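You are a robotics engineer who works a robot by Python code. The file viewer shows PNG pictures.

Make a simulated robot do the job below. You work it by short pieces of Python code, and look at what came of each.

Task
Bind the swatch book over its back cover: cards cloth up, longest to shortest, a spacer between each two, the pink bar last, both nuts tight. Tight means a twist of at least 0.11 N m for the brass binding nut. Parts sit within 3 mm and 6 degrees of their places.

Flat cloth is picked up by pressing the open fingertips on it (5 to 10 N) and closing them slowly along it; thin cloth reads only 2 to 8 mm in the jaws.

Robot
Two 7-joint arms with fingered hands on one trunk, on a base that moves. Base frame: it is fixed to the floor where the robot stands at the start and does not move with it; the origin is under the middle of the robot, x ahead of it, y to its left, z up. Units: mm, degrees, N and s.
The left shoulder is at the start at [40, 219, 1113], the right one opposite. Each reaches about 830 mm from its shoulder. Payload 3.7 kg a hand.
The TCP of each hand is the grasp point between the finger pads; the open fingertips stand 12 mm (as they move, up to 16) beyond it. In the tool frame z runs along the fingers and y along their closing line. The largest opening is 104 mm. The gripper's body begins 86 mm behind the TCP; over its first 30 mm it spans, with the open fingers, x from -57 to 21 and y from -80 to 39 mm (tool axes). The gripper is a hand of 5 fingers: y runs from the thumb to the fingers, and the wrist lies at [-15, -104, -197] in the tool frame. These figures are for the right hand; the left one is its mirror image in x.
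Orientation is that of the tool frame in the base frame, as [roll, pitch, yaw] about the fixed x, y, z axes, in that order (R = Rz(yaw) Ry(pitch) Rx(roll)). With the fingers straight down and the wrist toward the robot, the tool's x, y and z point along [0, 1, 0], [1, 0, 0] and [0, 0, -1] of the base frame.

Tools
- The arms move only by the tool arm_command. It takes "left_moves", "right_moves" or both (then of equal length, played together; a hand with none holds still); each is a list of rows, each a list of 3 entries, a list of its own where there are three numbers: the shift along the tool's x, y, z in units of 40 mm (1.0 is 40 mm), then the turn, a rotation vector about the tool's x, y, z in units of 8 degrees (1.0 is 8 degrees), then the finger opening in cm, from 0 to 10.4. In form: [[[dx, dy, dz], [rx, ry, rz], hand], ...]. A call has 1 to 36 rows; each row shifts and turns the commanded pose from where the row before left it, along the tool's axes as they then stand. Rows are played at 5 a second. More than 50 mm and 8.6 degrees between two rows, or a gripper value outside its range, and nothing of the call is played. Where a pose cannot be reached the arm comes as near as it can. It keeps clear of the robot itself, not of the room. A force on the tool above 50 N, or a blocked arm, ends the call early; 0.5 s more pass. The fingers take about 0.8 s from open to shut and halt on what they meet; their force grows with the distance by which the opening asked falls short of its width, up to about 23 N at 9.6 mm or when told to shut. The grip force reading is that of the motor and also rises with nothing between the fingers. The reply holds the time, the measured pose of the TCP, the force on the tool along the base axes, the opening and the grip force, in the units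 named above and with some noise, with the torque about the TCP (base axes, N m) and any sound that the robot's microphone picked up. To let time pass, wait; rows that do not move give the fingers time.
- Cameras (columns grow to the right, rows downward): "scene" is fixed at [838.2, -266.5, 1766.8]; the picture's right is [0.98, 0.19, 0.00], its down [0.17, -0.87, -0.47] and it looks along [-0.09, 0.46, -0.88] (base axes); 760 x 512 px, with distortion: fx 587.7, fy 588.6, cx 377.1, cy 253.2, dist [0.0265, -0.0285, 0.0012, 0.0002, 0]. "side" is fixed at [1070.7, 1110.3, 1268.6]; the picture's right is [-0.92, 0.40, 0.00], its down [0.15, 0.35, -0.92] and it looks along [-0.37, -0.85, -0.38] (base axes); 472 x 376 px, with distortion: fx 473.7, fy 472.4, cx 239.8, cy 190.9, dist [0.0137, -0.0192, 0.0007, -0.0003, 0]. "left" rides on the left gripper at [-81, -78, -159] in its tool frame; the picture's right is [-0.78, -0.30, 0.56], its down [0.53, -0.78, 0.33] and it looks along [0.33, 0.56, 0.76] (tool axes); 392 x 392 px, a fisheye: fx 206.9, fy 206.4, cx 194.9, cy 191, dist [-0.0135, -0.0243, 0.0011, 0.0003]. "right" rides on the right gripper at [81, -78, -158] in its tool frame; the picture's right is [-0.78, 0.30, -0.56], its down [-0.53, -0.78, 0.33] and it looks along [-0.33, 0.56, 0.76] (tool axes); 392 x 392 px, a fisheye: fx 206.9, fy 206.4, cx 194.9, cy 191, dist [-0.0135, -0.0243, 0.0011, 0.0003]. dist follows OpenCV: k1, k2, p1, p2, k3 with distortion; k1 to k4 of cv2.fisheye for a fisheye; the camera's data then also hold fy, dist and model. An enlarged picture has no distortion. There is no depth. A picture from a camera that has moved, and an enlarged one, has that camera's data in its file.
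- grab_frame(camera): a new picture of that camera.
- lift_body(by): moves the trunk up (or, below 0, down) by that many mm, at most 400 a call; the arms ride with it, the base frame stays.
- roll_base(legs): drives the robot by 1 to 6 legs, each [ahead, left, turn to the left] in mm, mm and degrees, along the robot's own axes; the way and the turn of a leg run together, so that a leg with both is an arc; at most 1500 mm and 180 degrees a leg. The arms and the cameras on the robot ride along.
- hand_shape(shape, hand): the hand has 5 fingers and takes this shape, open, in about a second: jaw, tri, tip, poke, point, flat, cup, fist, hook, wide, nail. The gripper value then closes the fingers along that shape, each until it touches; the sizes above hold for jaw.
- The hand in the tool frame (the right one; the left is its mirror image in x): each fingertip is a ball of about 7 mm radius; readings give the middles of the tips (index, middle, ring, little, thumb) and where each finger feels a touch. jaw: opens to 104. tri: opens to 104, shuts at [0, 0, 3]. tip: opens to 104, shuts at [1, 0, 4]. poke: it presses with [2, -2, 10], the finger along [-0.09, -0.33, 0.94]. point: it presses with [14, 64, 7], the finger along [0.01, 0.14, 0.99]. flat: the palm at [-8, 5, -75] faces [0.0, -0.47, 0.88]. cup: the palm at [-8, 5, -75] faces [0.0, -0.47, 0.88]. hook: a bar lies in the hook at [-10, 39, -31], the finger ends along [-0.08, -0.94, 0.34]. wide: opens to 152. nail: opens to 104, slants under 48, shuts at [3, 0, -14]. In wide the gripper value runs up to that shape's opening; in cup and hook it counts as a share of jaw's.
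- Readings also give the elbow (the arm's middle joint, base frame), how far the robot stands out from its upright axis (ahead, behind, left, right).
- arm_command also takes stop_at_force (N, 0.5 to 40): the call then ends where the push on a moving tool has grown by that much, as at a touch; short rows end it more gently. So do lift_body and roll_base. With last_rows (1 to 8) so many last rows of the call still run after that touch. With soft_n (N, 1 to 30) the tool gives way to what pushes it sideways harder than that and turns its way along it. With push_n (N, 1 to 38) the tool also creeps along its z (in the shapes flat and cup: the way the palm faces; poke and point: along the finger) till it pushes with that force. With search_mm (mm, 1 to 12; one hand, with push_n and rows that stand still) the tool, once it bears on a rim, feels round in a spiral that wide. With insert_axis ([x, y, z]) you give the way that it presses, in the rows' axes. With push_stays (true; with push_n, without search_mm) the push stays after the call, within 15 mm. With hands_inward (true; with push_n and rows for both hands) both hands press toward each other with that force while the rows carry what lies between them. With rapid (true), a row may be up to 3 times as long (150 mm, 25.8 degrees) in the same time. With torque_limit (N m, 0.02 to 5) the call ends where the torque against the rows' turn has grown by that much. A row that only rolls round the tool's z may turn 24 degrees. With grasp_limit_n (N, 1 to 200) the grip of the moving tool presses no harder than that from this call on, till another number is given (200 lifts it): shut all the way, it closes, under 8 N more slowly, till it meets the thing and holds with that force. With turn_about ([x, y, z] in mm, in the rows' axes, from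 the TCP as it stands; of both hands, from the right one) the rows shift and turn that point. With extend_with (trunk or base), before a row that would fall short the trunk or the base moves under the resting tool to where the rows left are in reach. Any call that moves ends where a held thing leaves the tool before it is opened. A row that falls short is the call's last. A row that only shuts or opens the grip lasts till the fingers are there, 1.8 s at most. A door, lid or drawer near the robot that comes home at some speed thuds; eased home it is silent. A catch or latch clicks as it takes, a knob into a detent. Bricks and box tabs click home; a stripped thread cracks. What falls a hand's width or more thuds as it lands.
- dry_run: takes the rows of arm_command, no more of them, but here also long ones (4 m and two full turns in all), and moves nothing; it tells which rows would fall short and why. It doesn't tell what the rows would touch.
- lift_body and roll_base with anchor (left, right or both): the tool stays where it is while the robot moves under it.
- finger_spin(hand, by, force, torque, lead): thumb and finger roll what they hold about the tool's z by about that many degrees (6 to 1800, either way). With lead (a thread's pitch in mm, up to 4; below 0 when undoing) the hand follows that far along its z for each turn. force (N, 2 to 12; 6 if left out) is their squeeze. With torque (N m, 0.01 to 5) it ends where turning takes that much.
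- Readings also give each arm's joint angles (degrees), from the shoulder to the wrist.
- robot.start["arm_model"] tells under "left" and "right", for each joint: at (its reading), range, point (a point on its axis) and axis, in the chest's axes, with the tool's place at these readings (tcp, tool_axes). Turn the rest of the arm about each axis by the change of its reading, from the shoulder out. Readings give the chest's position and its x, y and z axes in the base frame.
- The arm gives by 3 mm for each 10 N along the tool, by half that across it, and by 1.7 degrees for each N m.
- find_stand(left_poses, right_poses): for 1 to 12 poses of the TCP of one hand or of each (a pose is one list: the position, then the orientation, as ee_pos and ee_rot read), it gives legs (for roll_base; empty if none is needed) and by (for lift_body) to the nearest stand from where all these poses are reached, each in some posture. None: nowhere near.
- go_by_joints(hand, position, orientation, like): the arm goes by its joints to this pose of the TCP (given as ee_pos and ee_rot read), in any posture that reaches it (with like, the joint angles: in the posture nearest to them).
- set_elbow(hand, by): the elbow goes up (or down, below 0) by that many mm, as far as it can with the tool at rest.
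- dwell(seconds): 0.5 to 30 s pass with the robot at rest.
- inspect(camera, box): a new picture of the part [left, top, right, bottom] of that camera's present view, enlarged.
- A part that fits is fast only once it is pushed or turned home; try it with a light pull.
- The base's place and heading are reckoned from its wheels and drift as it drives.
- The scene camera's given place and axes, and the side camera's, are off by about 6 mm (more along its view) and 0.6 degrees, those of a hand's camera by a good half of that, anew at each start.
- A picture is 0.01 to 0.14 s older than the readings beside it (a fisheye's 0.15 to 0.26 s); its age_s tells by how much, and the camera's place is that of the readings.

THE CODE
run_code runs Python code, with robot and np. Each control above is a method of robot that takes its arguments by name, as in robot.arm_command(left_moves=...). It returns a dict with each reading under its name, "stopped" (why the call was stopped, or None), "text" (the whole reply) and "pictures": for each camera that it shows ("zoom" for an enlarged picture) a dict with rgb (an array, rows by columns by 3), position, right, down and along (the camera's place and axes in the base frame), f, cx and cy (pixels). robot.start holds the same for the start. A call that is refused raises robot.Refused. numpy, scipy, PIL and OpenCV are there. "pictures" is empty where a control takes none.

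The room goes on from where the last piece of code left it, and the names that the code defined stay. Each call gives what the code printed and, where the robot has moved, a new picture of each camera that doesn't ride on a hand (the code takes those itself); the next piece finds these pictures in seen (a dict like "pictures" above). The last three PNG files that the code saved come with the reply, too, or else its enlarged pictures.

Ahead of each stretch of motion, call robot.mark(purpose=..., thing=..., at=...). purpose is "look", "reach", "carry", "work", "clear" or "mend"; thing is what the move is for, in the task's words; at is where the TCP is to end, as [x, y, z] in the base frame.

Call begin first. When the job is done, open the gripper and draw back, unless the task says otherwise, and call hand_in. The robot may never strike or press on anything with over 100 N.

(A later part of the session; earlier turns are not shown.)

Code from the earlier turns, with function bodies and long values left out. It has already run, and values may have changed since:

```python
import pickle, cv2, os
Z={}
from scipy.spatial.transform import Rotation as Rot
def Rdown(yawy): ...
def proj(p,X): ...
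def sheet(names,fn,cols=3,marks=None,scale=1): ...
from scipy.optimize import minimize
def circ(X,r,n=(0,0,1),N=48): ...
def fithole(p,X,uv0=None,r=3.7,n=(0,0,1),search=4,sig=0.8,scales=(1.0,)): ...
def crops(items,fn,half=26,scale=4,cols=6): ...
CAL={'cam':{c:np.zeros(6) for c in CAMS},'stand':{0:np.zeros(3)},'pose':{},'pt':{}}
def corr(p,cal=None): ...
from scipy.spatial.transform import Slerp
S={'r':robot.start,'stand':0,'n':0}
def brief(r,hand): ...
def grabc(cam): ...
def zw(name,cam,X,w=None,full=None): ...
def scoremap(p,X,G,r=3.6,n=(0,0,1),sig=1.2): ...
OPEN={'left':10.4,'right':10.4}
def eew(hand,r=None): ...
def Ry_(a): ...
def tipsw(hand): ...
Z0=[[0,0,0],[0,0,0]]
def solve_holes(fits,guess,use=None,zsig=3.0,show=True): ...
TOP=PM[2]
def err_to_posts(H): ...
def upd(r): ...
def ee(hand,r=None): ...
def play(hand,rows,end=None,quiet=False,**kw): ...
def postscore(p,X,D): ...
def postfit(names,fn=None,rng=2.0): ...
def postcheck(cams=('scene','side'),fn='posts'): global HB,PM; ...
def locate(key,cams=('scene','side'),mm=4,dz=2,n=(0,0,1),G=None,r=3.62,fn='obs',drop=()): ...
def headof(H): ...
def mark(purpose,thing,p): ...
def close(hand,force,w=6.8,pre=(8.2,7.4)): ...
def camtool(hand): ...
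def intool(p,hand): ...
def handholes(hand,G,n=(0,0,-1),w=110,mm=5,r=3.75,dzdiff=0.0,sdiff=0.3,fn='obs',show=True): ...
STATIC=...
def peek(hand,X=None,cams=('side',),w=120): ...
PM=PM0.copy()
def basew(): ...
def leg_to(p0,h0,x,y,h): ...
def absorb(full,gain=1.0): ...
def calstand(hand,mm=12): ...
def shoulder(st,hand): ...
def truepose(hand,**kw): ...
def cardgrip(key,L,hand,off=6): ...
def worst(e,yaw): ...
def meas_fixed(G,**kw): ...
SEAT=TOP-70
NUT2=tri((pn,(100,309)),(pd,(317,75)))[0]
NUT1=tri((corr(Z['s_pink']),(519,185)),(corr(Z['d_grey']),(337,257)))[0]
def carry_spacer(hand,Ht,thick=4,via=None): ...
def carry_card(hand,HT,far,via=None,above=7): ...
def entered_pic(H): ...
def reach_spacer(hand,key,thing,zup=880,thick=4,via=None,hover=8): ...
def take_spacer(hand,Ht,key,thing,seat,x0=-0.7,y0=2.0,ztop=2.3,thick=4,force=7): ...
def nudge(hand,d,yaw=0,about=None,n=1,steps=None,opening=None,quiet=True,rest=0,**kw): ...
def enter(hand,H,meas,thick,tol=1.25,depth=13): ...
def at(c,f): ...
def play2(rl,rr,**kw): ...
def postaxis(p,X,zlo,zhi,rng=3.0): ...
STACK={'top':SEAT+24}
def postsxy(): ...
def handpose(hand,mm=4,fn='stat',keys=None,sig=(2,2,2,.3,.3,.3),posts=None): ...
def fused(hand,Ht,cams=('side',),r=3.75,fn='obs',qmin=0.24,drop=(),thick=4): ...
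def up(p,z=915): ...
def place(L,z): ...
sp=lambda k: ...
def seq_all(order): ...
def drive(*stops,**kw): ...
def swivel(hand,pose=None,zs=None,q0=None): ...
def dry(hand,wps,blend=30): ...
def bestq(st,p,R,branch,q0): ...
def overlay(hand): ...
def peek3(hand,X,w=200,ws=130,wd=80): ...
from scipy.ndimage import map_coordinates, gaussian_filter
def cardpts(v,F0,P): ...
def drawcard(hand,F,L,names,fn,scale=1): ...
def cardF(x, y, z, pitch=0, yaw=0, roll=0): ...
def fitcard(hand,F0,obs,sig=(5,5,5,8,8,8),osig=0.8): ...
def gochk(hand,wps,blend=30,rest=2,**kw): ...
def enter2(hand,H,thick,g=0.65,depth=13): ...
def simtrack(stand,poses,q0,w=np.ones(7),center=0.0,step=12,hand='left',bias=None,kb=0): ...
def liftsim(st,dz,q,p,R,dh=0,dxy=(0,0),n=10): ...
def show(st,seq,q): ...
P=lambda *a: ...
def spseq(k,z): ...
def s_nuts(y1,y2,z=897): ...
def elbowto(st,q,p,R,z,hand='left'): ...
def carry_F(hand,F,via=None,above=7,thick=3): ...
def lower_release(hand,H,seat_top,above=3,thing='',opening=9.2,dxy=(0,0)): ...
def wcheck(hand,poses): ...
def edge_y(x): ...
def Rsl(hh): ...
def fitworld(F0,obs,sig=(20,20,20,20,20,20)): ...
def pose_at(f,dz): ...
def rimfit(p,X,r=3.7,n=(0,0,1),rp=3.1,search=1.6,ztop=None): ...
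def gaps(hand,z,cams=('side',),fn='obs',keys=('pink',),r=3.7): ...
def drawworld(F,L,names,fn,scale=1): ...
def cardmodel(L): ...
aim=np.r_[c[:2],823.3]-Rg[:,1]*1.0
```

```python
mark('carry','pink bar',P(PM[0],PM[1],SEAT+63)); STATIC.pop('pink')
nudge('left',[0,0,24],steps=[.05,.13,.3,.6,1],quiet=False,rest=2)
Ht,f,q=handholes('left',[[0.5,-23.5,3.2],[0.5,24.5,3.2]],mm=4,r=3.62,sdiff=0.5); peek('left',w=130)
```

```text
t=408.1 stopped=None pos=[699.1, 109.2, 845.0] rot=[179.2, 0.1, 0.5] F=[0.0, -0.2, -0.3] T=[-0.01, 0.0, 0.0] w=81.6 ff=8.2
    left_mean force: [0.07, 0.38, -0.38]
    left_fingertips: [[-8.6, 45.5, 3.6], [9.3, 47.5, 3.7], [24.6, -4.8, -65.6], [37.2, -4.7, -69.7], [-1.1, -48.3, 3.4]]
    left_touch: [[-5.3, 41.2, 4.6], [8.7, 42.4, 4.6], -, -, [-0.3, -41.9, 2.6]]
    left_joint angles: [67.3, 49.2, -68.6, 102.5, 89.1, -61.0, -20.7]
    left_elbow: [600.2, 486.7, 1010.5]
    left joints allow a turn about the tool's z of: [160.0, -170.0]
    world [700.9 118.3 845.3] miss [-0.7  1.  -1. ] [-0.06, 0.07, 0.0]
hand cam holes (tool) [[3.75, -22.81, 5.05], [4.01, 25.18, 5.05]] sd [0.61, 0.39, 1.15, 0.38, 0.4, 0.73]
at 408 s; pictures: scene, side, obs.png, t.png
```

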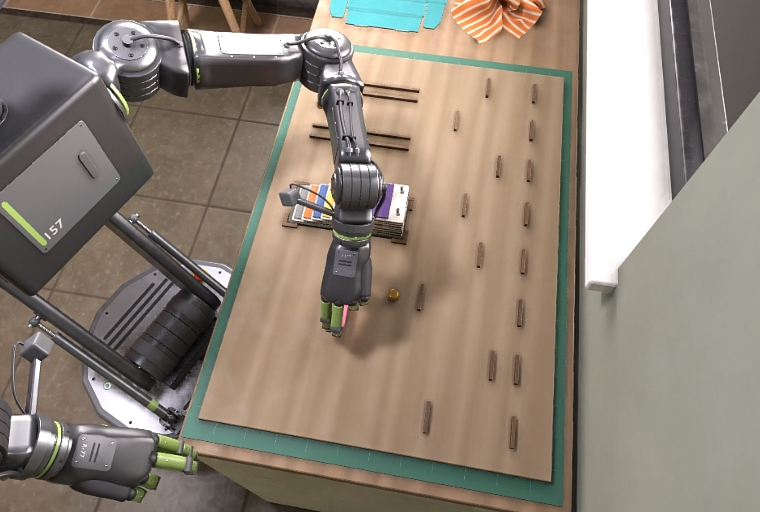

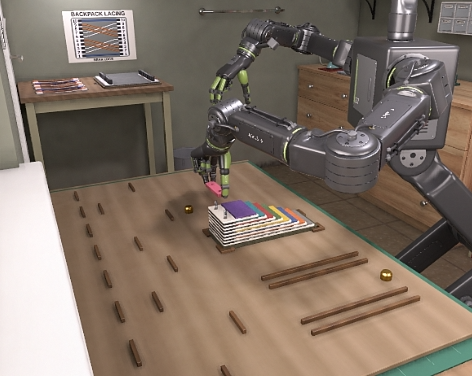

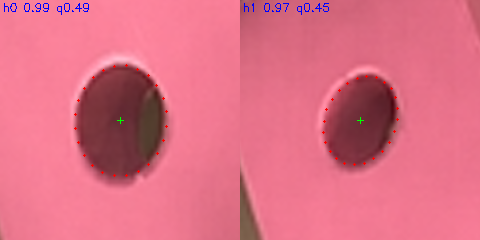

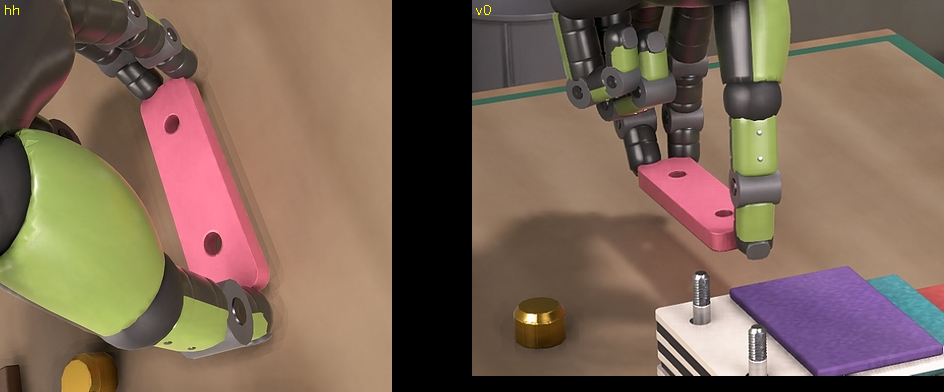

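```python
carry_spacer('left',Ht,thick=8); print(S['r']['left_joint angles'],S['r']['left_elbow'])
def fused2(hand,Ht,cams=('side',),r=3.62,fn='obs',qmin=0.24,drop=(),zr=(872.5,877.5)):
    handpose(hand,posts=zr,sig=(1,1,1,.15,.15,.2))
    Ht2,f,q=handholes(hand,Ht,r=r,fn=None,show=True,mm=2.5,dzdiff=Ht[1,2]-Ht[0,2]); pw=corr(Z['hh']); o,R=camtool(hand)
    Rw=np.column_stack([pw['right'],pw['down'],pw['along']]); G=(Ht2-o)@R@Rw.T+pw['position']
    fits={'hh':f}; it=[(f'hand h{j} {x[1]:.2f} q{x[2]:.2f}',q,x[0],x[3]) for j,x in enumerate(f)]; names=['hh']
    for i,c in enumerate(cams):
        nm='v%d'%i; p=corr(zw(nm,c,G.mean(0))); ff=[]; names.append(nm)
        for j in(0,1):
            d=G[j]-pw['position']; d/=np.linalg.norm(d); Xs=G[j]+np.outer(np.arange(-3.5,3.51,.15),d); sc=scoremap(p,G[j],proj(p,Xs)-proj(p,G[j]),r=r,sig=1.0)
            x=fithole(p,Xs[sc.argmax()],r=r,search=4); ff.append(x); it.append((f'{c} h{j} {x[1]:.2f} q{x[2]:.2f}',p,x[0],x[3]))
        fits[nm]=ff
    crops(it,fn,half=28,scale=4,cols=6)
    use={(nm,j) for nm in fits for j in(0,1) if (fits[nm][j][2]>qmin or nm=='hh') and (nm,j) not in drop}
    print('hand camera alone',np.round(G,2).tolist(),sorted(use))
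    H=solve_holes(fits,G,use=use,zsig=1.0)
    sheet(names,'t',marks={nm:[proj(corr(Z[nm]),X) for X in postsxy()] for nm in names})
    return H
H=fused2('left',Ht); err_to_posts(H)
```

```text
wrist dist 413..462 ik err 0.0 margin 38 elbow z min 1013 q end [ 69.  70. -59.  89. 112. -77. -52.]
[69.1, 70.2, -59.2, 89.9, 111.6, -77.2, -51.2] [541.7, 577.5, 1053.2]
  post 0 offset 0.30 q 0.22
  post 1 offset 3.00 q 0.14
hand pose fix [0.16, 0.13, -0.0, 0.01, -0.01, 0.02] n 0 1 [] rms 0.02
hand cam holes (tool) [[3.51, -23.21, 3.69], [4.07, 24.79, 3.69]] sd [0.43, 0.29, 0.8, 0.31, 0.3, 0.59]
hand camera alone [[769.97, 342.8, 903.57], [771.38, 294.82, 903.54]] [('hh', 0), ('hh', 1), ('v0', 0), ('v0', 1)]
holes [[768.63, 343.65, 905.89], [770.39, 295.78, 905.14]] n 4 res px [0.6, 0.3, 0.4, -0.2, -0.4, -0.4, -0.5, -0.1] sd [0.07, 0.07, 0.1, 0.07, 0.09, 0.1]
holes minus posts: dx -0.36 dy 2.03 dz 15.96 yaw 0.96, height diff -0.75
at 412 s; pictures: scene, side, stat.png, obs.png, t.png
```

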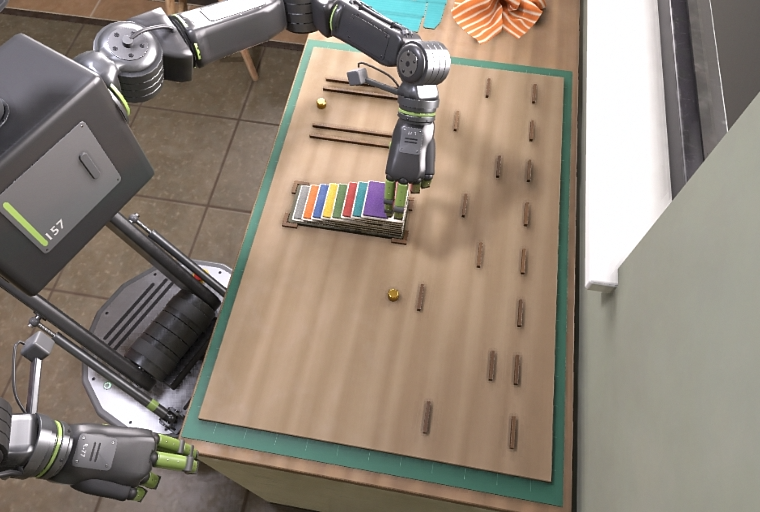

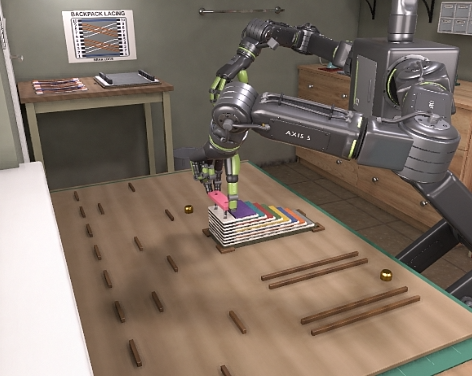

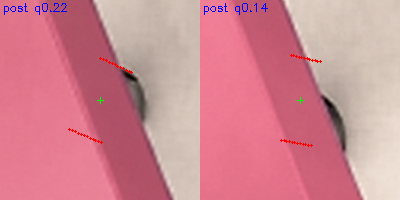

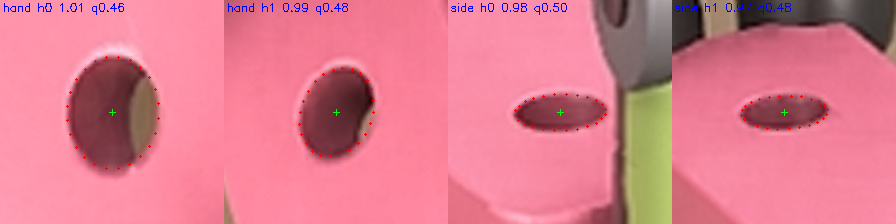

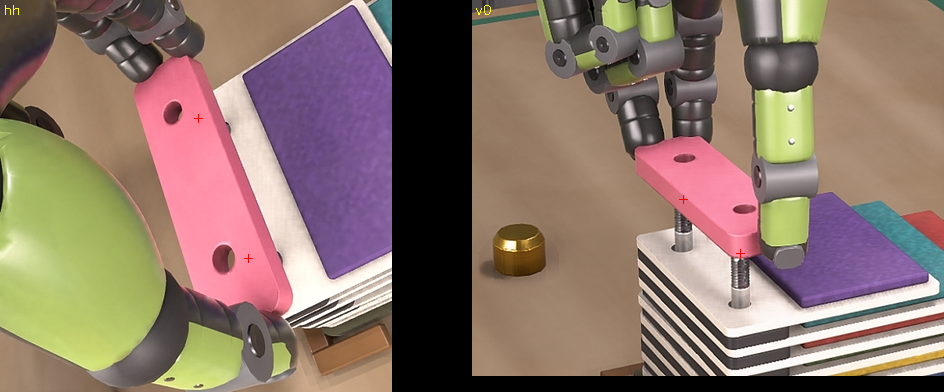

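```python
def barpts(H,roll,w=12,l=36):
    o=H.mean(0); y=H[0]-H[1]; y/=np.linalg.norm(y); x=np.cross(y,[0,0,1]); x/=np.linalg.norm(x); z=np.cross(x,y); R=np.column_stack([x,y,z])@Ry_(roll)
    Pm=np.vstack([np.linspace([sx*w,-l,zz],[sx*w,l,zz],9) for sx in(1,-1) for zz in(0,-8)]); return Pm@R.T+o
for roll in(0,5):
    for n in('v0','hh'):
        pz=corr(Z[n]); sc=2 if n=='hh' else 1.66
        im=cv2.resize(np.ascontiguousarray(pz['rgb']),None,fx=sc,fy=sc,interpolation=cv2.INTER_CUBIC)
        for u in proj(pz,barpts(H,roll)): cv2.circle(im,(int(round((u[0]+.5)*sc-.5)),int(round((u[1]+.5)*sc-.5))),1,(0,0,255),-1)
        Z['_%s%d'%(n,roll)]={'rgb':im[100:640,150:700] if n=='hh' else im[150:550,200:620]}
sheet(['_v00','_v05'],'t',cols=2,scale=1.8); sheet(['_hh0','_hh5'],'t1',cols=2,scale=1.4)
```

```text
at 412 s; pictures: t.png, t1.png
```

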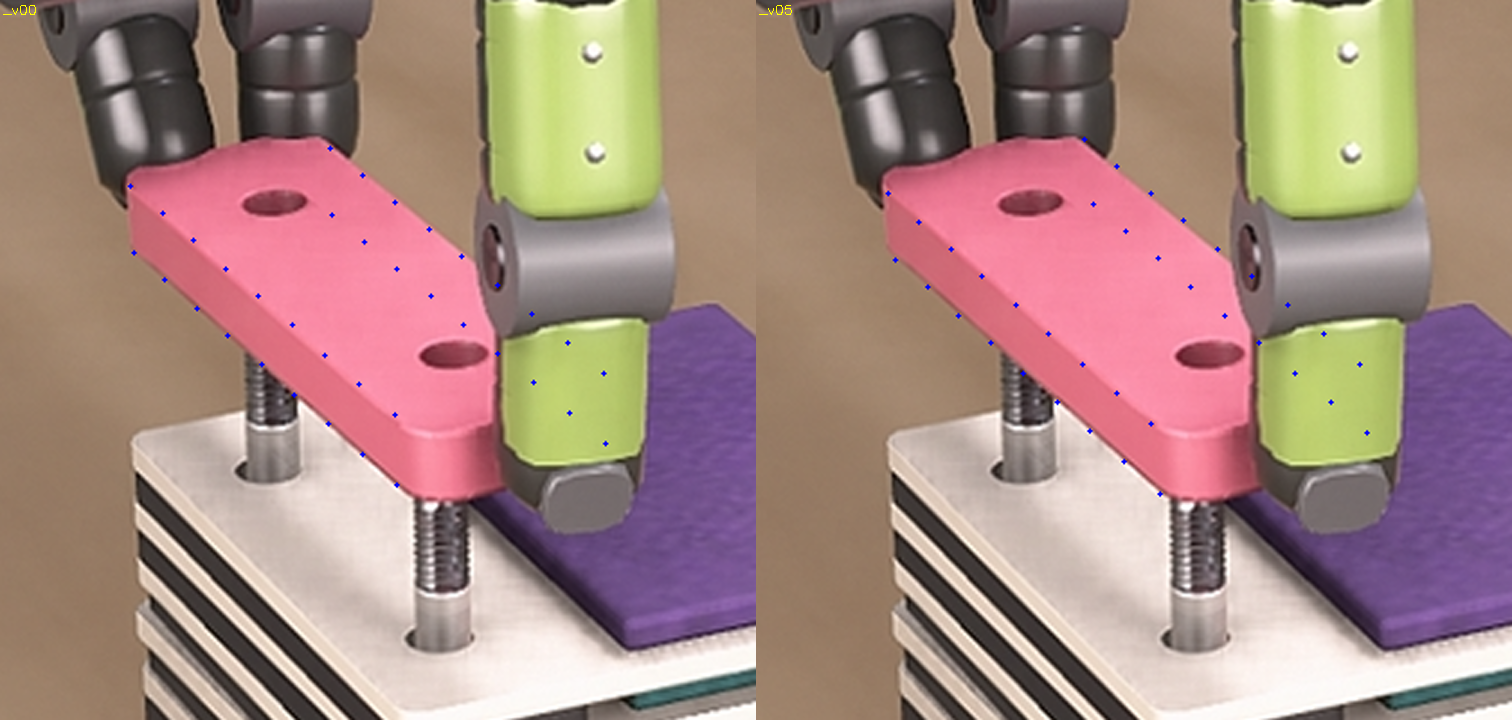

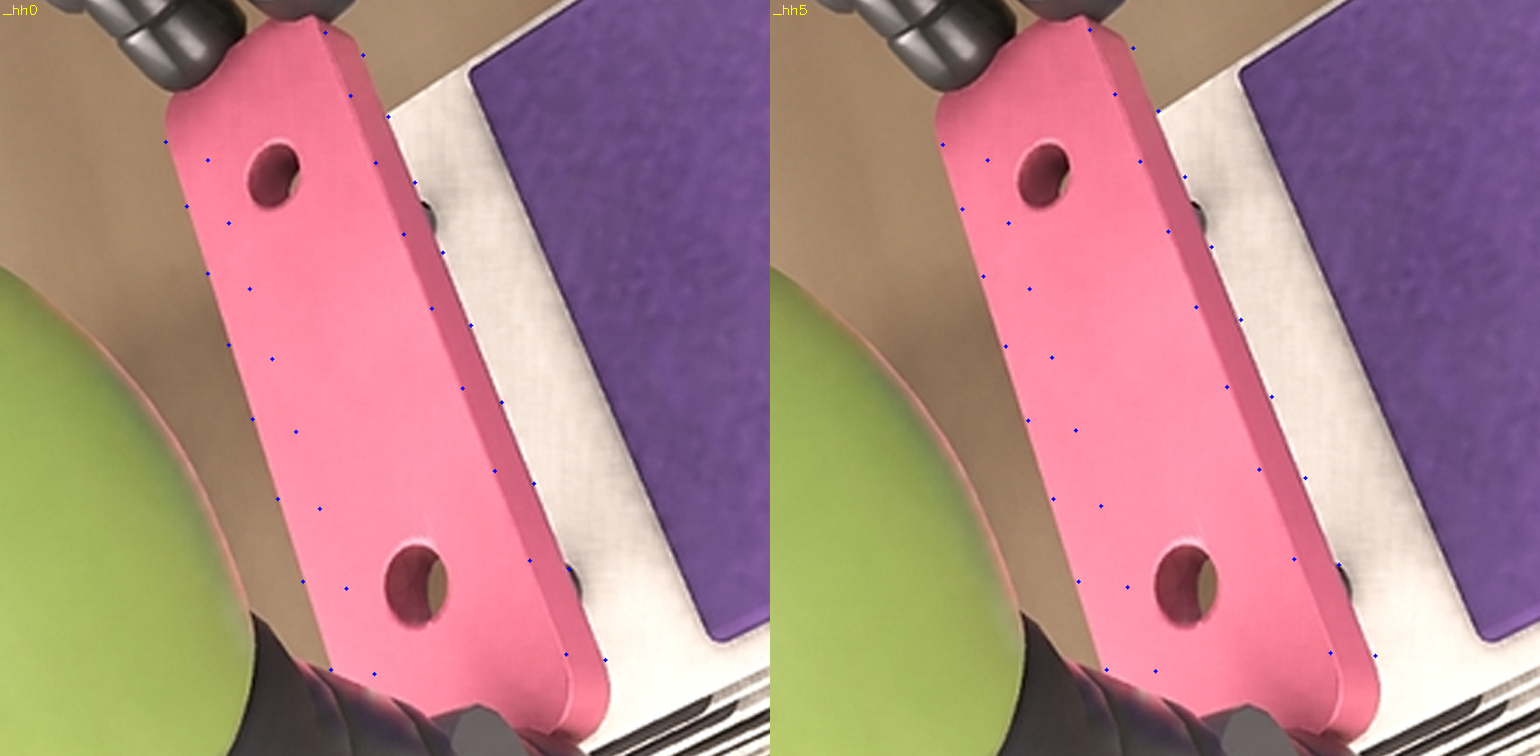

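```python
e,yaw=err_to_posts(H); dz=e[2]-0.0
r=nudge('left',[0.5,-2.1,-dz],-0.75,H.mean(0),steps=np.array([1.5,4,6.5,9,12,14.5,dz])/dz,stop_at_force=3,quiet=False,rest=2)
zw('hh','left',np.r_[PM[:2],TOP],w=90); zw('v0','side',np.r_[PM[:2],TOP]); zw('v1','scene',np.r_[PM[:2],TOP]); sheet(['hh','v0'],'t',scale=1.65); sheet(['v1'],'t1')
```

```text
holes minus posts: dx -0.36 dy 2.03 dz 15.96 yaw 0.96, height diff -0.75
t=414.2 stopped=None pos=[765.8, 308.9, 892.4] rot=[180.0, 0.4, 0.1] F=[1.0, -0.5, -0.3] T=[-0.03, 0.02, -0.01] w=81.6 ff=8.2
    left_mean force: [0.71, -0.21, 0.04]
    left_fingertips: [[-8.6, 45.5, 3.6], [9.3, 47.5, 3.7], [24.6, -4.8, -65.6], [37.2, -4.7, -69.7], [0.7, -48.3, 3.2]]
    left_touch: [[-6.4, 40.8, 3.6], [8.9, 41.9, 3.7], -, -, [-0.1, -41.9, 3.0]]
    left_joint angles: [67.1, 70.1, -59.5, 90.0, 111.4, -75.5, -52.6]
    left_elbow: [541.1, 578.3, 1048.6]
    left joints allow a turn about the tool's z of: [130.0, -200.0]
    world [765.1 318.  892.2] miss [-1.5  1.1 -0.3] [-0.04, 0.31, 0.41]
at 414 s; pictures: scene, side, t.png, t1.png
```

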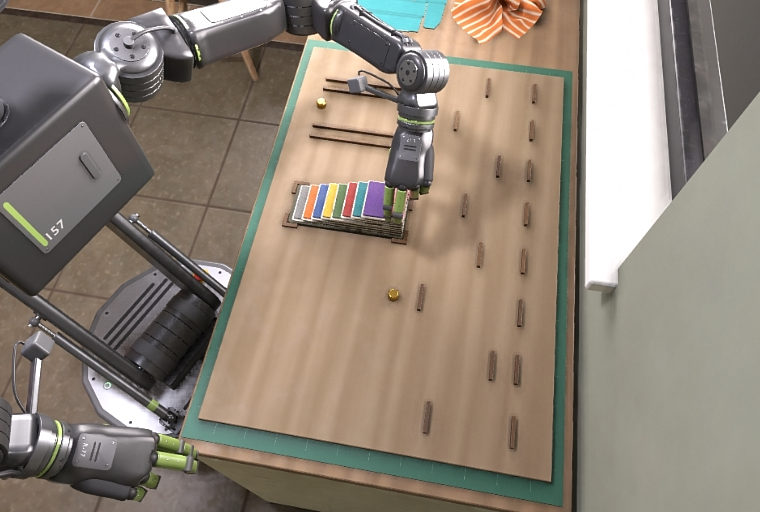

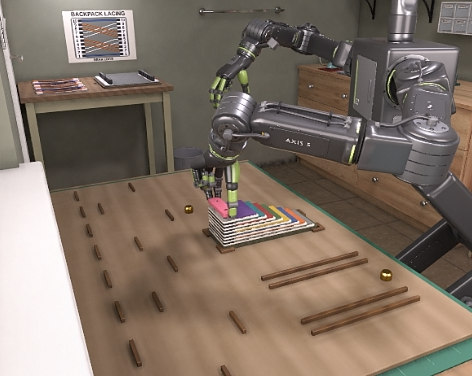

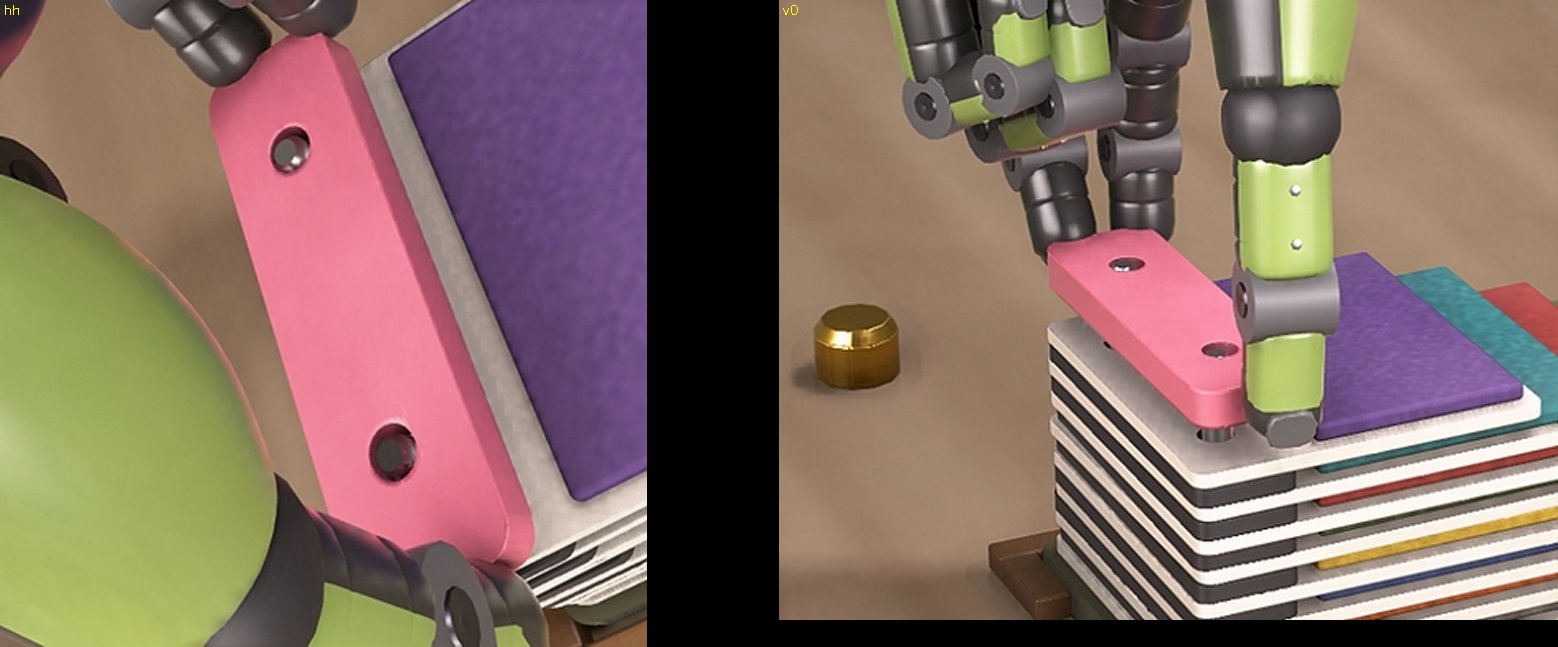

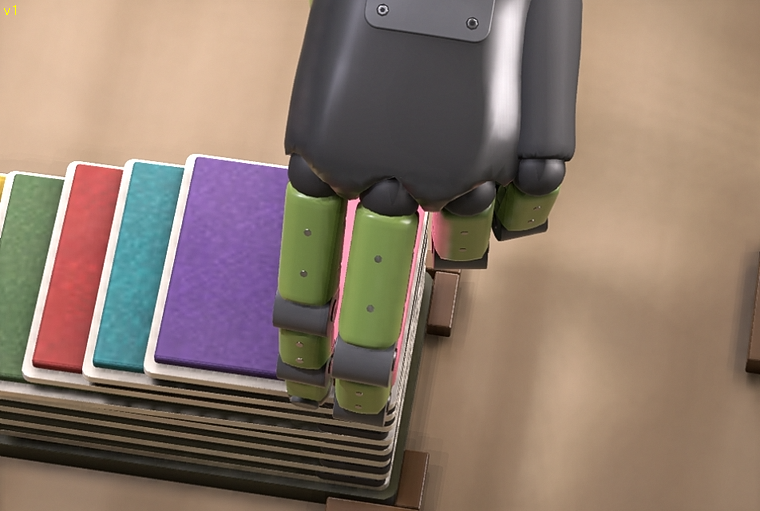

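```python
d=9.0
r=nudge('left',[0.6,-0.3,-d],steps=np.array([0.7,2.2,4,6,7.8,d])/d,stop_at_force=4,quiet=False,rest=2)
zw('hh','left',np.r_[PM[:2],TOP-5],w=90); zw('v0','side',np.r_[PM[:2],TOP-5]); sheet(['hh','v0'],'t',scale=1.65)
```

```text
t=416.1 stopped=None pos=[765.7, 306.7, 882.6] rot=[-180.0, 0.4, 0.1] F=[0.7, 0.7, -0.2] T=[-0.01, -0.01, -0.02] w=81.6 ff=8.1
    left_mean force: [-0.12, 0.79, 0.1]
    left_fingertips: [[-8.6, 45.5, 3.6], [9.3, 47.5, 3.7], [24.6, -4.8, -65.6], [37.2, -4.7, -69.7], [0.7, -48.3, 3.2]]
    left_touch: [[-5.7, 41.5, 4.1], [9.5, 42.7, 3.7], -, -, [-0.2, -42.2, 2.9]]
    left_joint angles: [66.0, 69.8, -59.8, 89.6, 111.1, -74.5, -53.2]
    left_elbow: [542.0, 579.9, 1048.9]
    left joints allow a turn about the tool's z of: [130.0, -200.0]
    world [766.2 316.7 882. ] miss [-0.7 -0.  -1.5] [-0.01, 0.25, 0.36]
at 416 s; pictures: scene, side, t.png
```

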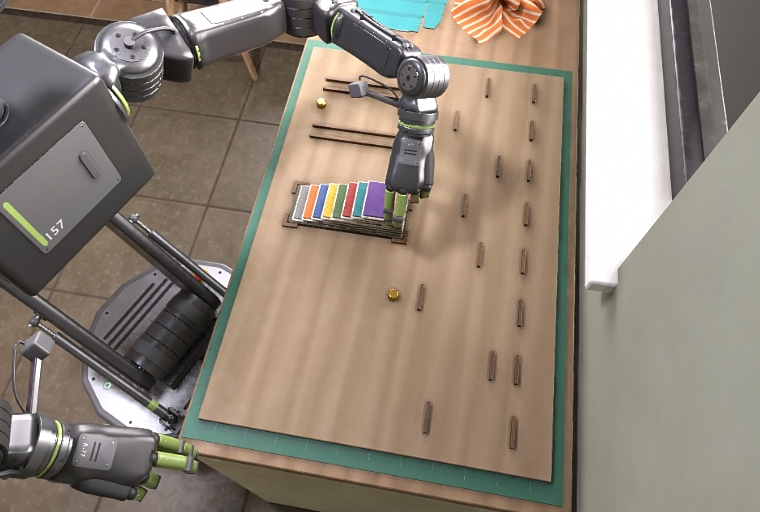

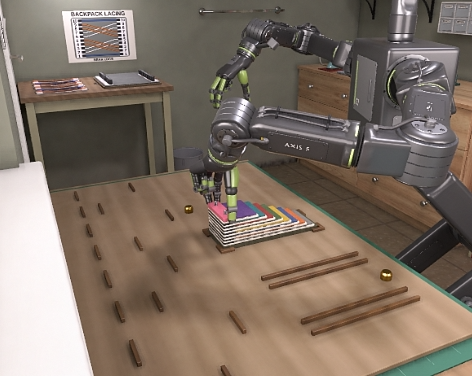

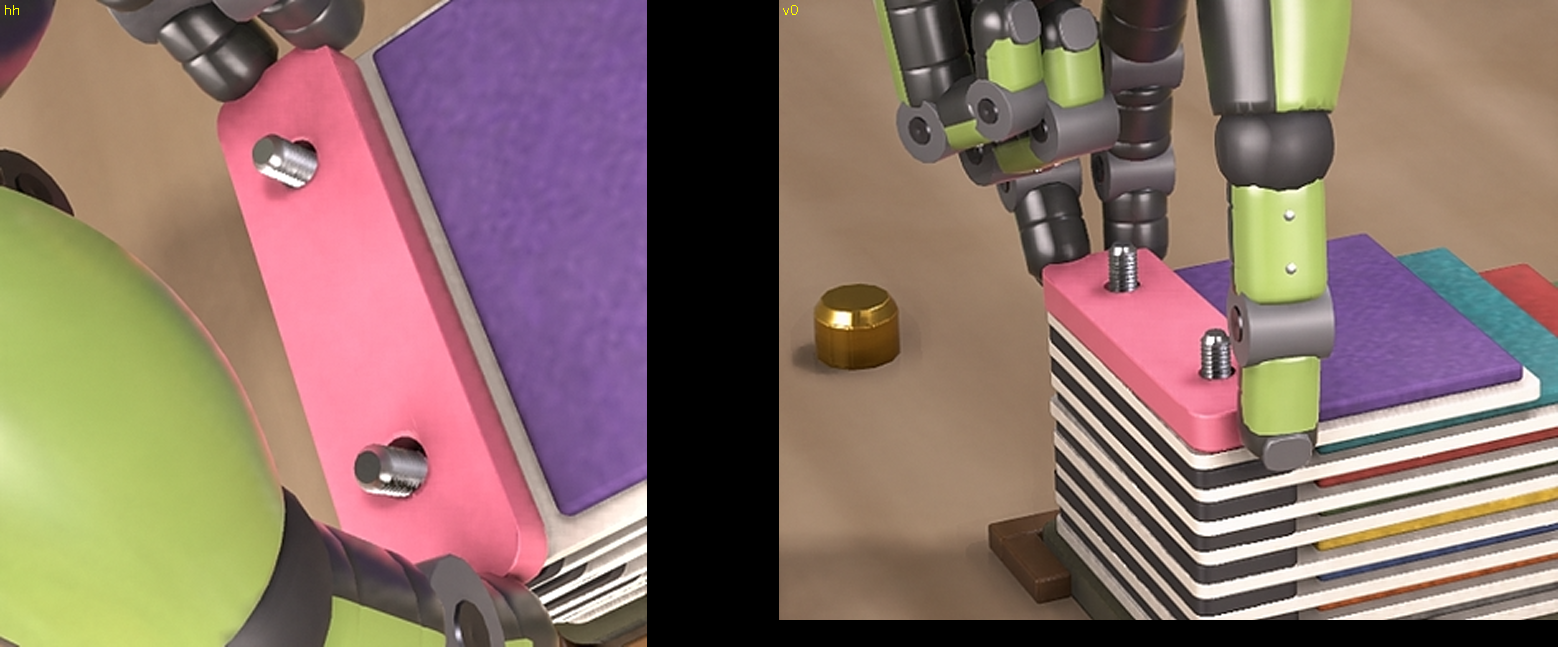

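```python
mark('clear','pink bar',eew('left')[0]+[0,0,35])
r=play('left',[Z0+[8.7],Z0+[9.6]],quiet=True); STACK['top']=SEAT+60
print(NUT1,NUT2)
it=[]
for k,X in(('n1',NUT1),('n2',NUT2)):
    X=np.r_[X[:2],819]
    for c in('scene','side'):
        pz=corr(zw(k+c,c,X)); E=np.vstack([proj(pz,circ(np.r_[X[:2],z],r_,N=40)) for z,r_ in[(812.05,9.75),(822.5,9.75),(826,7.7)]]); it.append((k+c,pz,proj(pz,X),E))
crops(it,'obs',half=60,scale=3,cols=4)
zw('v0','side',np.r_[PM[:2],TOP-10]); sheet(['v0'],'t',scale=1.65)
```

```text
[787.  160.8 825.6] [560.2 565.7 826.1]
at 418 s; pictures: scene, side, obs.png, t.png
```

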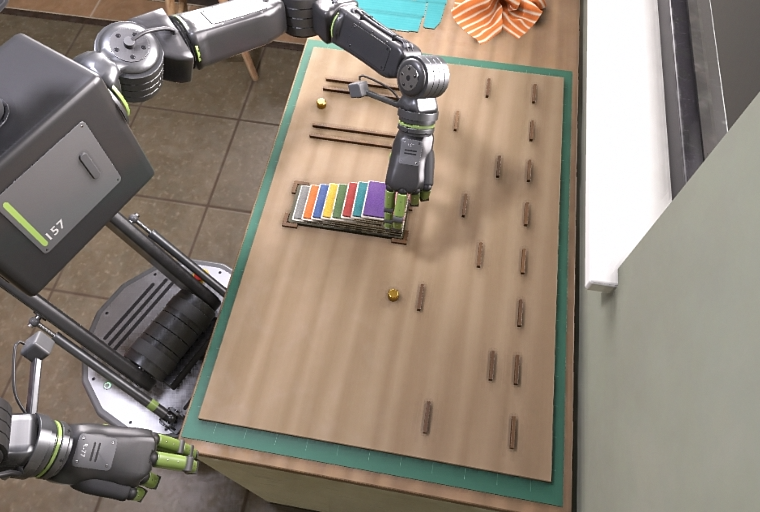

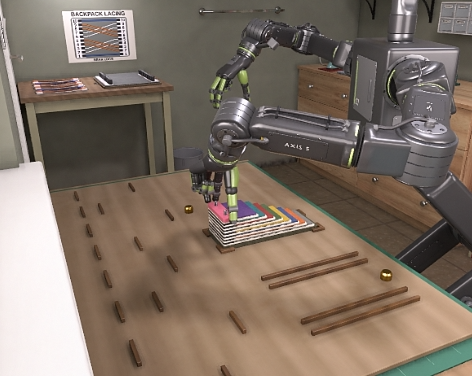

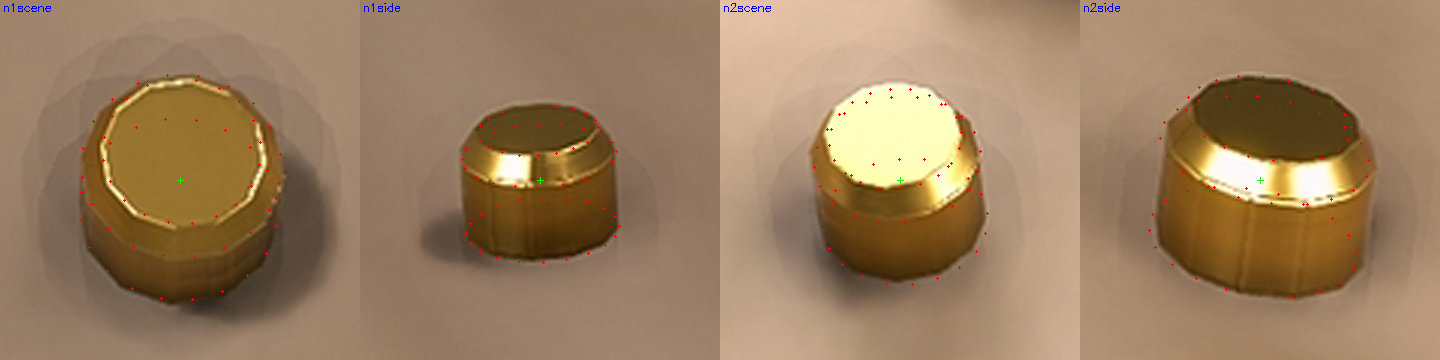

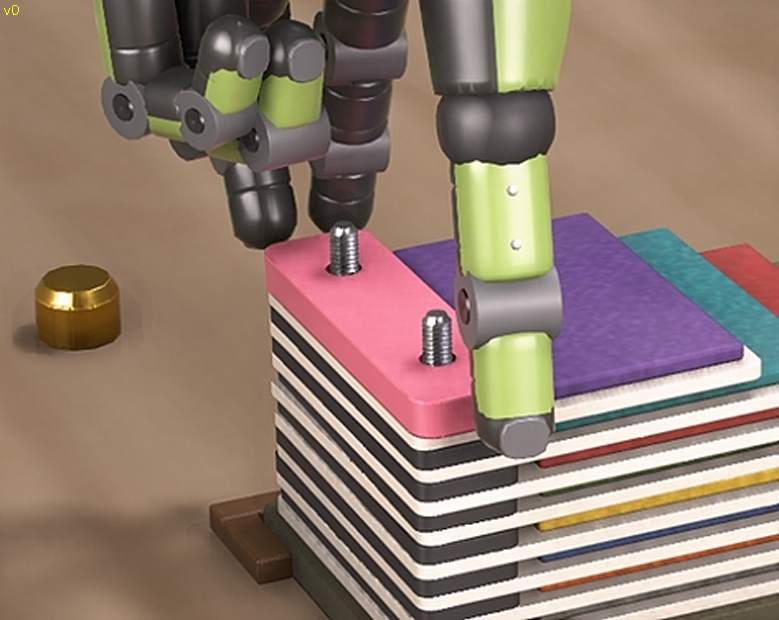

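```python
NS=dict(R=9.55,hc=10.7,Rt=7.55,H=14.0)
def nutedges(p,B,n=(0,0,1),ns=None):
    """edge samples of a nut whose bottom centre is B: pixels and normals"""
    ns=ns or NS; n=np.array(n,float); n/=np.linalg.norm(n); v=np.array(p['position'])-B; v-=n*(v@n); v/=np.linalg.norm(v); w=np.cross(n,v); out=[]
    def arc(r,h,a0,a1,N):
        t=np.radians(np.linspace(a0,a1,N)); f=lambda t:B+n*h+r*(np.outer(np.cos(t),v)+np.outer(np.sin(t),w)); out.append((proj(p,f(t)),proj(p,f(t+.02))))
    arc(ns['Rt'],ns['H'],0,350,36); arc(ns['R'],ns['hc'],-100,100,21); arc(ns['R'],0,-85,85,18)
    for s in(1,-1):
        h=np.linspace(1.5,ns['hc']-1.5,7); f=lambda h:B+np.outer(h,n)+s*ns['R']*w; out.append((proj(p,f(h)),proj(p,f(h+.2))))
    E=np.vstack([a for a,b in out]); T=np.vstack([b-a for a,b in out]); N=np.column_stack([T[:,1],-T[:,0]]); return E,N/np.linalg.norm(N,axis=1)[:,None]
def grads(p,sig):
    g=np.log(p['rgb'].astype(float)+12); return [(gaussian_filter(g[...,c],sig,order=(0,1)),gaussian_filter(g[...,c],sig,order=(1,0))) for c in(0,2)]
def nutscore(G,E,N):
    co=[E[...,1],E[...,0]]; v=sum((map_coordinates(gx,co,order=1)*N[...,0]+map_coordinates(gy,co,order=1)*N[...,1])**2 for gx,gy in G); return (v**.25).mean(-1)
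def nutfit(ps,B0,n=(0,0,1),rng=(3,3,3),fn='obs',tilt=False,half=55):
    B0=np.array(B0,float); ax=[np.arange(-r,r+.01,.3) if r else np.zeros(1) for r in rng]; D=np.array(np.meshgrid(*ax)).reshape(3,-1).T; sc=0; GG=[]
    for p in ps:
        ppm=p['f']/((B0-p['position'])@p['along']); G=grads(p,max(.8,.22*ppm)); GG.append(G); E,N=nutedges(p,B0,n); c=B0+np.array(n)*7
        sh=np.reshape(proj(p,c+D),(-1,2))-proj(p,c); sc=sc+nutscore(G,E[None]+sh[:,None],N[None])*np.sqrt(max(.8,.22*ppm))
    B=B0+D[np.argmax(sc)]; free=np.array(rng)>0
    def un(x): return B+x[:3]*free,(np.array(n,float)+np.r_[x[3:5]*.1,0]*tilt)
    def f(x):
        b,nn=un(x); nn=nn/np.linalg.norm(nn); b=b+7*(np.array(n)-nn); return -sum(nutscore(G,*nutedges(p,b,nn)) for p,G in zip(ps,GG))
    o=minimize(f,np.zeros(5),method='Nelder-Mead',options=dict(initial_simplex=np.vstack([np.zeros(5),np.eye(5)*.25]),xatol=.02,fatol=1e-5)); b,nn=un(o.x); nn/=np.linalg.norm(nn); b=b+7*(np.array(n)-nn)
    if fn: crops([(p['cam'],p,proj(p,b+nn*7),np.repeat(nutedges(p,b,nn)[0],2,0)) for p in ps],fn,half=half,scale=4,cols=4)
    print('nut bottom',b.round(2).tolist(),'tilt',np.degrees(nn[:2]).round(1).tolist(),'score %.2f'%-o.fun); return b,nn
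N1,_=nutfit([corr(Z['n1scene']),corr(Z['n1side'])],[787,160.8,812.05],rng=(2,2,2),tilt=True,fn='obs')
N2,_=nutfit([corr(Z['n2scene']),corr(Z['n2side'])],[560.2,565.7,812.05],rng=(2,2,2),tilt=True,fn='obs2')
for k,d in(('R',.15),('hc',.3),('Rt',.15),('H',.2)):
    o=[]
    for s in(-2,-1,0,1,2):
        ns=dict(NS); ns[k]+=s*d; o.append(sum(nutscore(grads(corr(Z[n]),.8),*nutedges(corr(Z[n]),B,ns=ns)) for n,B in(('n1scene',N1),('n1side',N1),('n2scene',N2),('n2side',N2))))
    print(k,np.round(o,3).tolist())
```

```text
nut bottom [786.9, 160.37, 811.98] tilt [1.8, -0.8] score 1.09
nut bottom [559.62, 566.03, 812.01] tilt [1.3, 0.6] score 1.16
R [1.974, 2.077, 2.147, 2.171, 2.14]
hc [2.235, 2.211, 2.147, 2.117, 2.12]
Rt [1.918, 2.021, 2.147, 2.206, 2.196]
H [2.074, 2.133, 2.147, 2.106, 2.014]
at 418 s; pictures: obs.png, obs2.png
```

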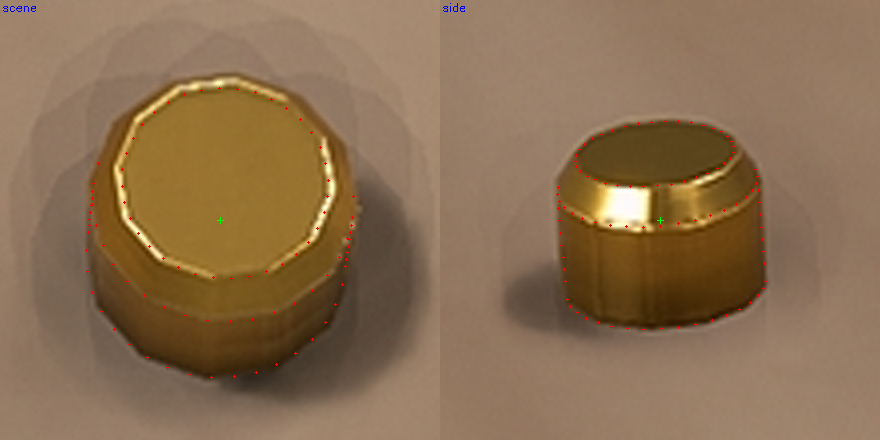

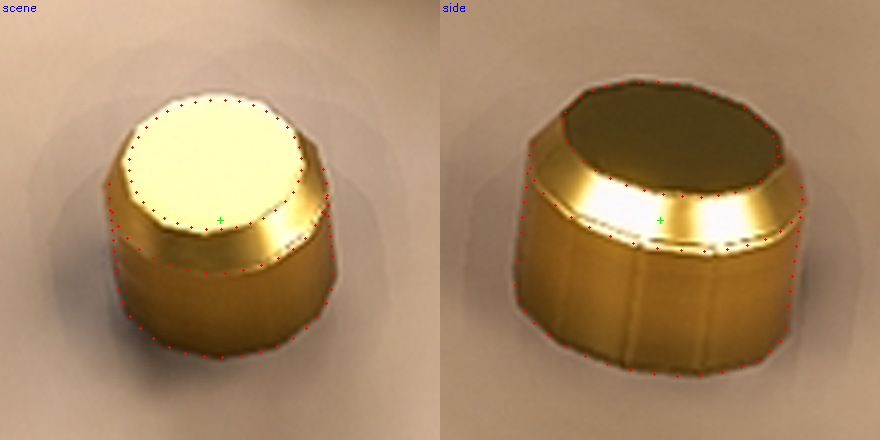

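```python
NS.update(R=9.72,hc=10.2,Rt=7.8,H=13.95)
N1,_=nutfit([corr(Z['n1scene']),corr(Z['n1side'])],N1,rng=(1,1,1),fn=None); N2,_=nutfit([corr(Z['n2scene']),corr(Z['n2side'])],N2,rng=(1,1,1),fn=None)
Rn0=Rdown(-5); aim=np.r_[N1[:2],824]
mark('reach','first nut',aim); g,Rn=eew('left')
Rm=Slerp([0,1],Rot.from_matrix([Rn,Rn0]))(0.55).as_matrix()
gochk('left',[(g+[0,-2,32],Rn,9.6,18),(P(780,215,908),Rm,9.6,28),(aim+[0,0,30],Rn0,9.6,20)],blend=22,rest=0)
r=upd(robot.hand_shape(shape='tip',hand='left')); S['n']+=1; OPEN['left']=10.4; brief(r,'left')
peek3('left',eew('left')[0]-[0,0,10],w=220,ws=150,wd=100)
```

```text
nut bottom [787.09, 160.28, 812.15] tilt [0.0, 0.0] score 1.11
nut bottom [559.74, 566.16, 812.14] tilt [0.0, 0.0] score 1.25
wrist dist 389..463 ik err 0.0 margin 28 elbow z min 1017 q end [ 71.  44. -72. 105.  43. -87.  73.]
t=422.2 stopped=None pos=[785.2, 150.8, 855.7] rot=[179.9, 0.4, 84.3] F=[0.5, 0.4, -0.7] T=[0.01, 0.02, -0.01] w=94.8 ff=0.1
    left_fingertips: [[-8.7, 55.0, 4.5], [8.2, 54.8, 3.9], [25.4, -6.6, -56.6], [36.0, -8.4, -61.2], [-0.3, -55.9, 3.2]]
    left_joint angles: [70.8, 44.6, -72.3, 106.2, 42.5, -86.5, 73.4]
    left_elbow: [612.5, 459.2, 1019.8]
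    left joints allow a turn about the tool's z of: [170.0, -130.0]
    world [786.7 160.5 855.4] miss [-0.4  0.2  1.4] [-0.37, -0.01, -0.21]
t=423.1 stopped=None pos=[785.0, 150.7, 855.6] rot=[179.9, 0.4, 84.3] F=[-0.7, -0.7, 0.3] T=[0.01, -0.04, 0.02] w=95.3 ff=0.0
    left_fingertips: [[-0.8, 53.1, 4.0], [9.0, -3.5, -45.6], [25.4, -6.6, -56.6], [36.0, -8.4, -61.2], [-0.5, -58.8, 2.0]]
    left_joint angles: [70.8, 44.6, -72.3, 106.2, 42.5, -86.5, 73.4]
    left_elbow: [611.9, 460.8, 1016.3]
at 423 s; pictures: scene, side, t1.png, t.png
```

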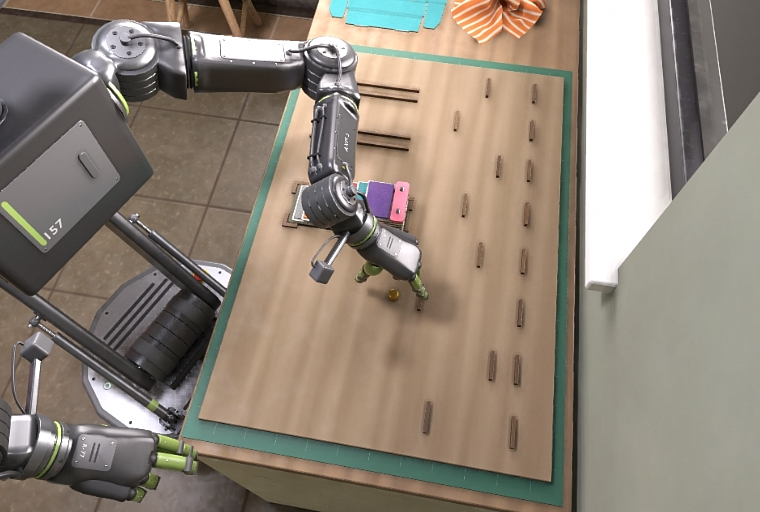

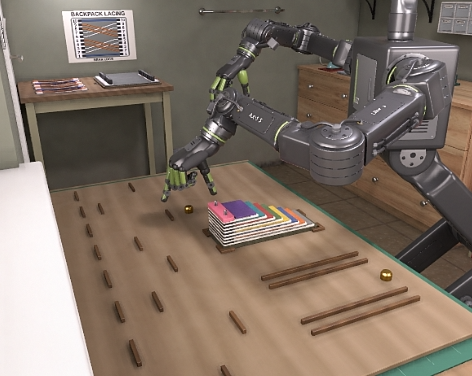

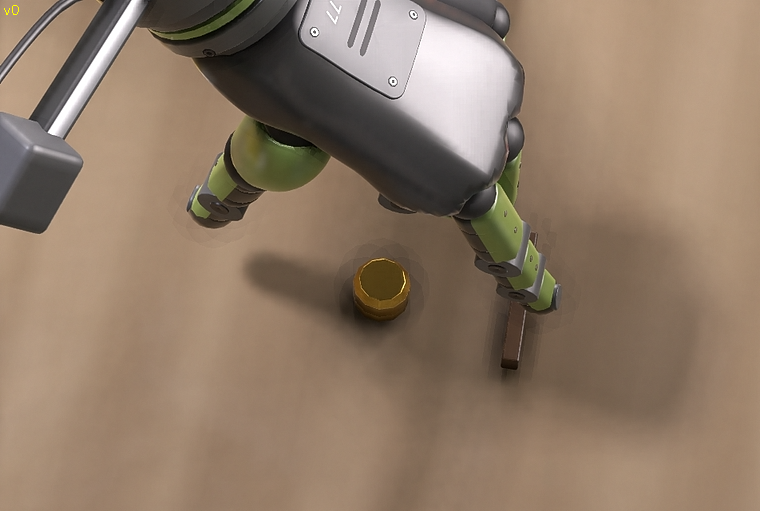

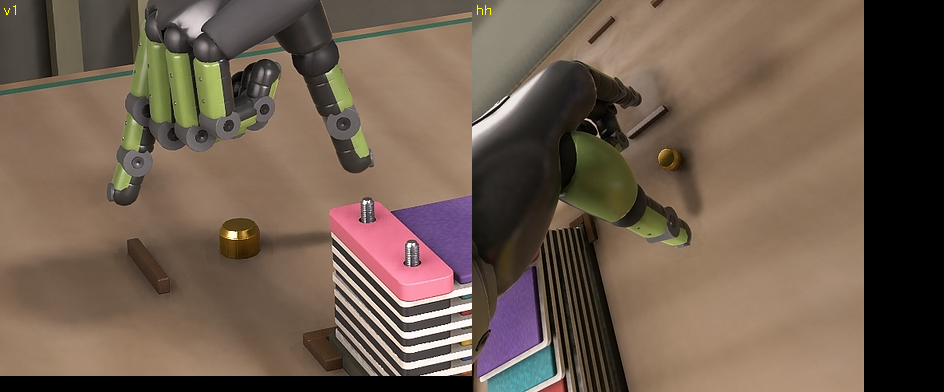

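```python
OPEN['left']=9.6
def nuthand(hand,Bw,fn='obs'):
    """offset of the true hand position from its reading, by the nut at Bw"""
    full=grabc(hand); CAL['pose'].pop(full['pose'],None); pz=corr(zw('nh',hand,Bw+[0,0,7],w=60,full=full)); b,_=nutfit([pz],Bw,rng=(3,3,0),fn=fn,half=110); return Bw-b
dv=nuthand('left',N1); print('hand true minus reading',dv)
aim=np.r_[N1[:2],823.6]-dv*[1,1,0]-Rn0@P(-0.8,0,0)
gochk('left',[(aim+[0,0,14],Rn0,4.6,7),(aim+[0,0,4],Rn0,3.6,5)],blend=4,rest=3); print(tipsw('left'))
dv=nuthand('left',N1); print('hand true minus reading',dv)
peek3('left',N1+[0,0,10],w=100,ws=127,wd=79)
```

```text
nut bottom [787.45, 161.12, 812.15] tilt [0.0, 0.0] score 0.42
hand true minus reading [-0.4 -0.8  0. ]
wrist dist 401..404 ik err 0.0 margin 29 elbow z min 1008 q end [ 68.  45. -74. 105.  40. -84.  74.]
t=425.1 stopped=None pos=[787.1, 152.2, 828.0] rot=[179.9, 0.4, 84.3] F=[-0.1, -0.8, -0.5] T=[0.01, 0.03, -0.02] w=35.5 ff=0.1
    left_mean force: [0.17, 0.32, -0.22]
    left_fingertips: [[0.6, 25.5, 4.2], [8.9, -4.3, -47.0], [25.4, -6.6, -56.6], [36.0, -8.4, -61.2], [0.4, -26.6, 2.8]]
    left_joint angles: [67.9, 44.8, -73.2, 105.3, 39.7, -83.7, 74.1]
    left_elbow: [607.9, 465.5, 1007.0]
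    left joints allow a turn about the tool's z of: [180.0, -130.0]
    world [788.  162.6 827.4] miss [ 0.4  0.7 -0.2] [-0.32, -0.01, -0.22]
[[813.4 160.9 823.2]
 [784.5 172.1 874.4]
 [783.7 188.8 883.9]
 [782.9 199.6 888.4]
 [761.5 165.4 824.6]]
nut bottom [786.11, 160.79, 812.15] tilt [0.0, 0.0] score 0.35
hand true minus reading [ 1.  -0.5  0. ]
at 425 s; pictures: scene, side, obs.png, t1.png, t.png
```

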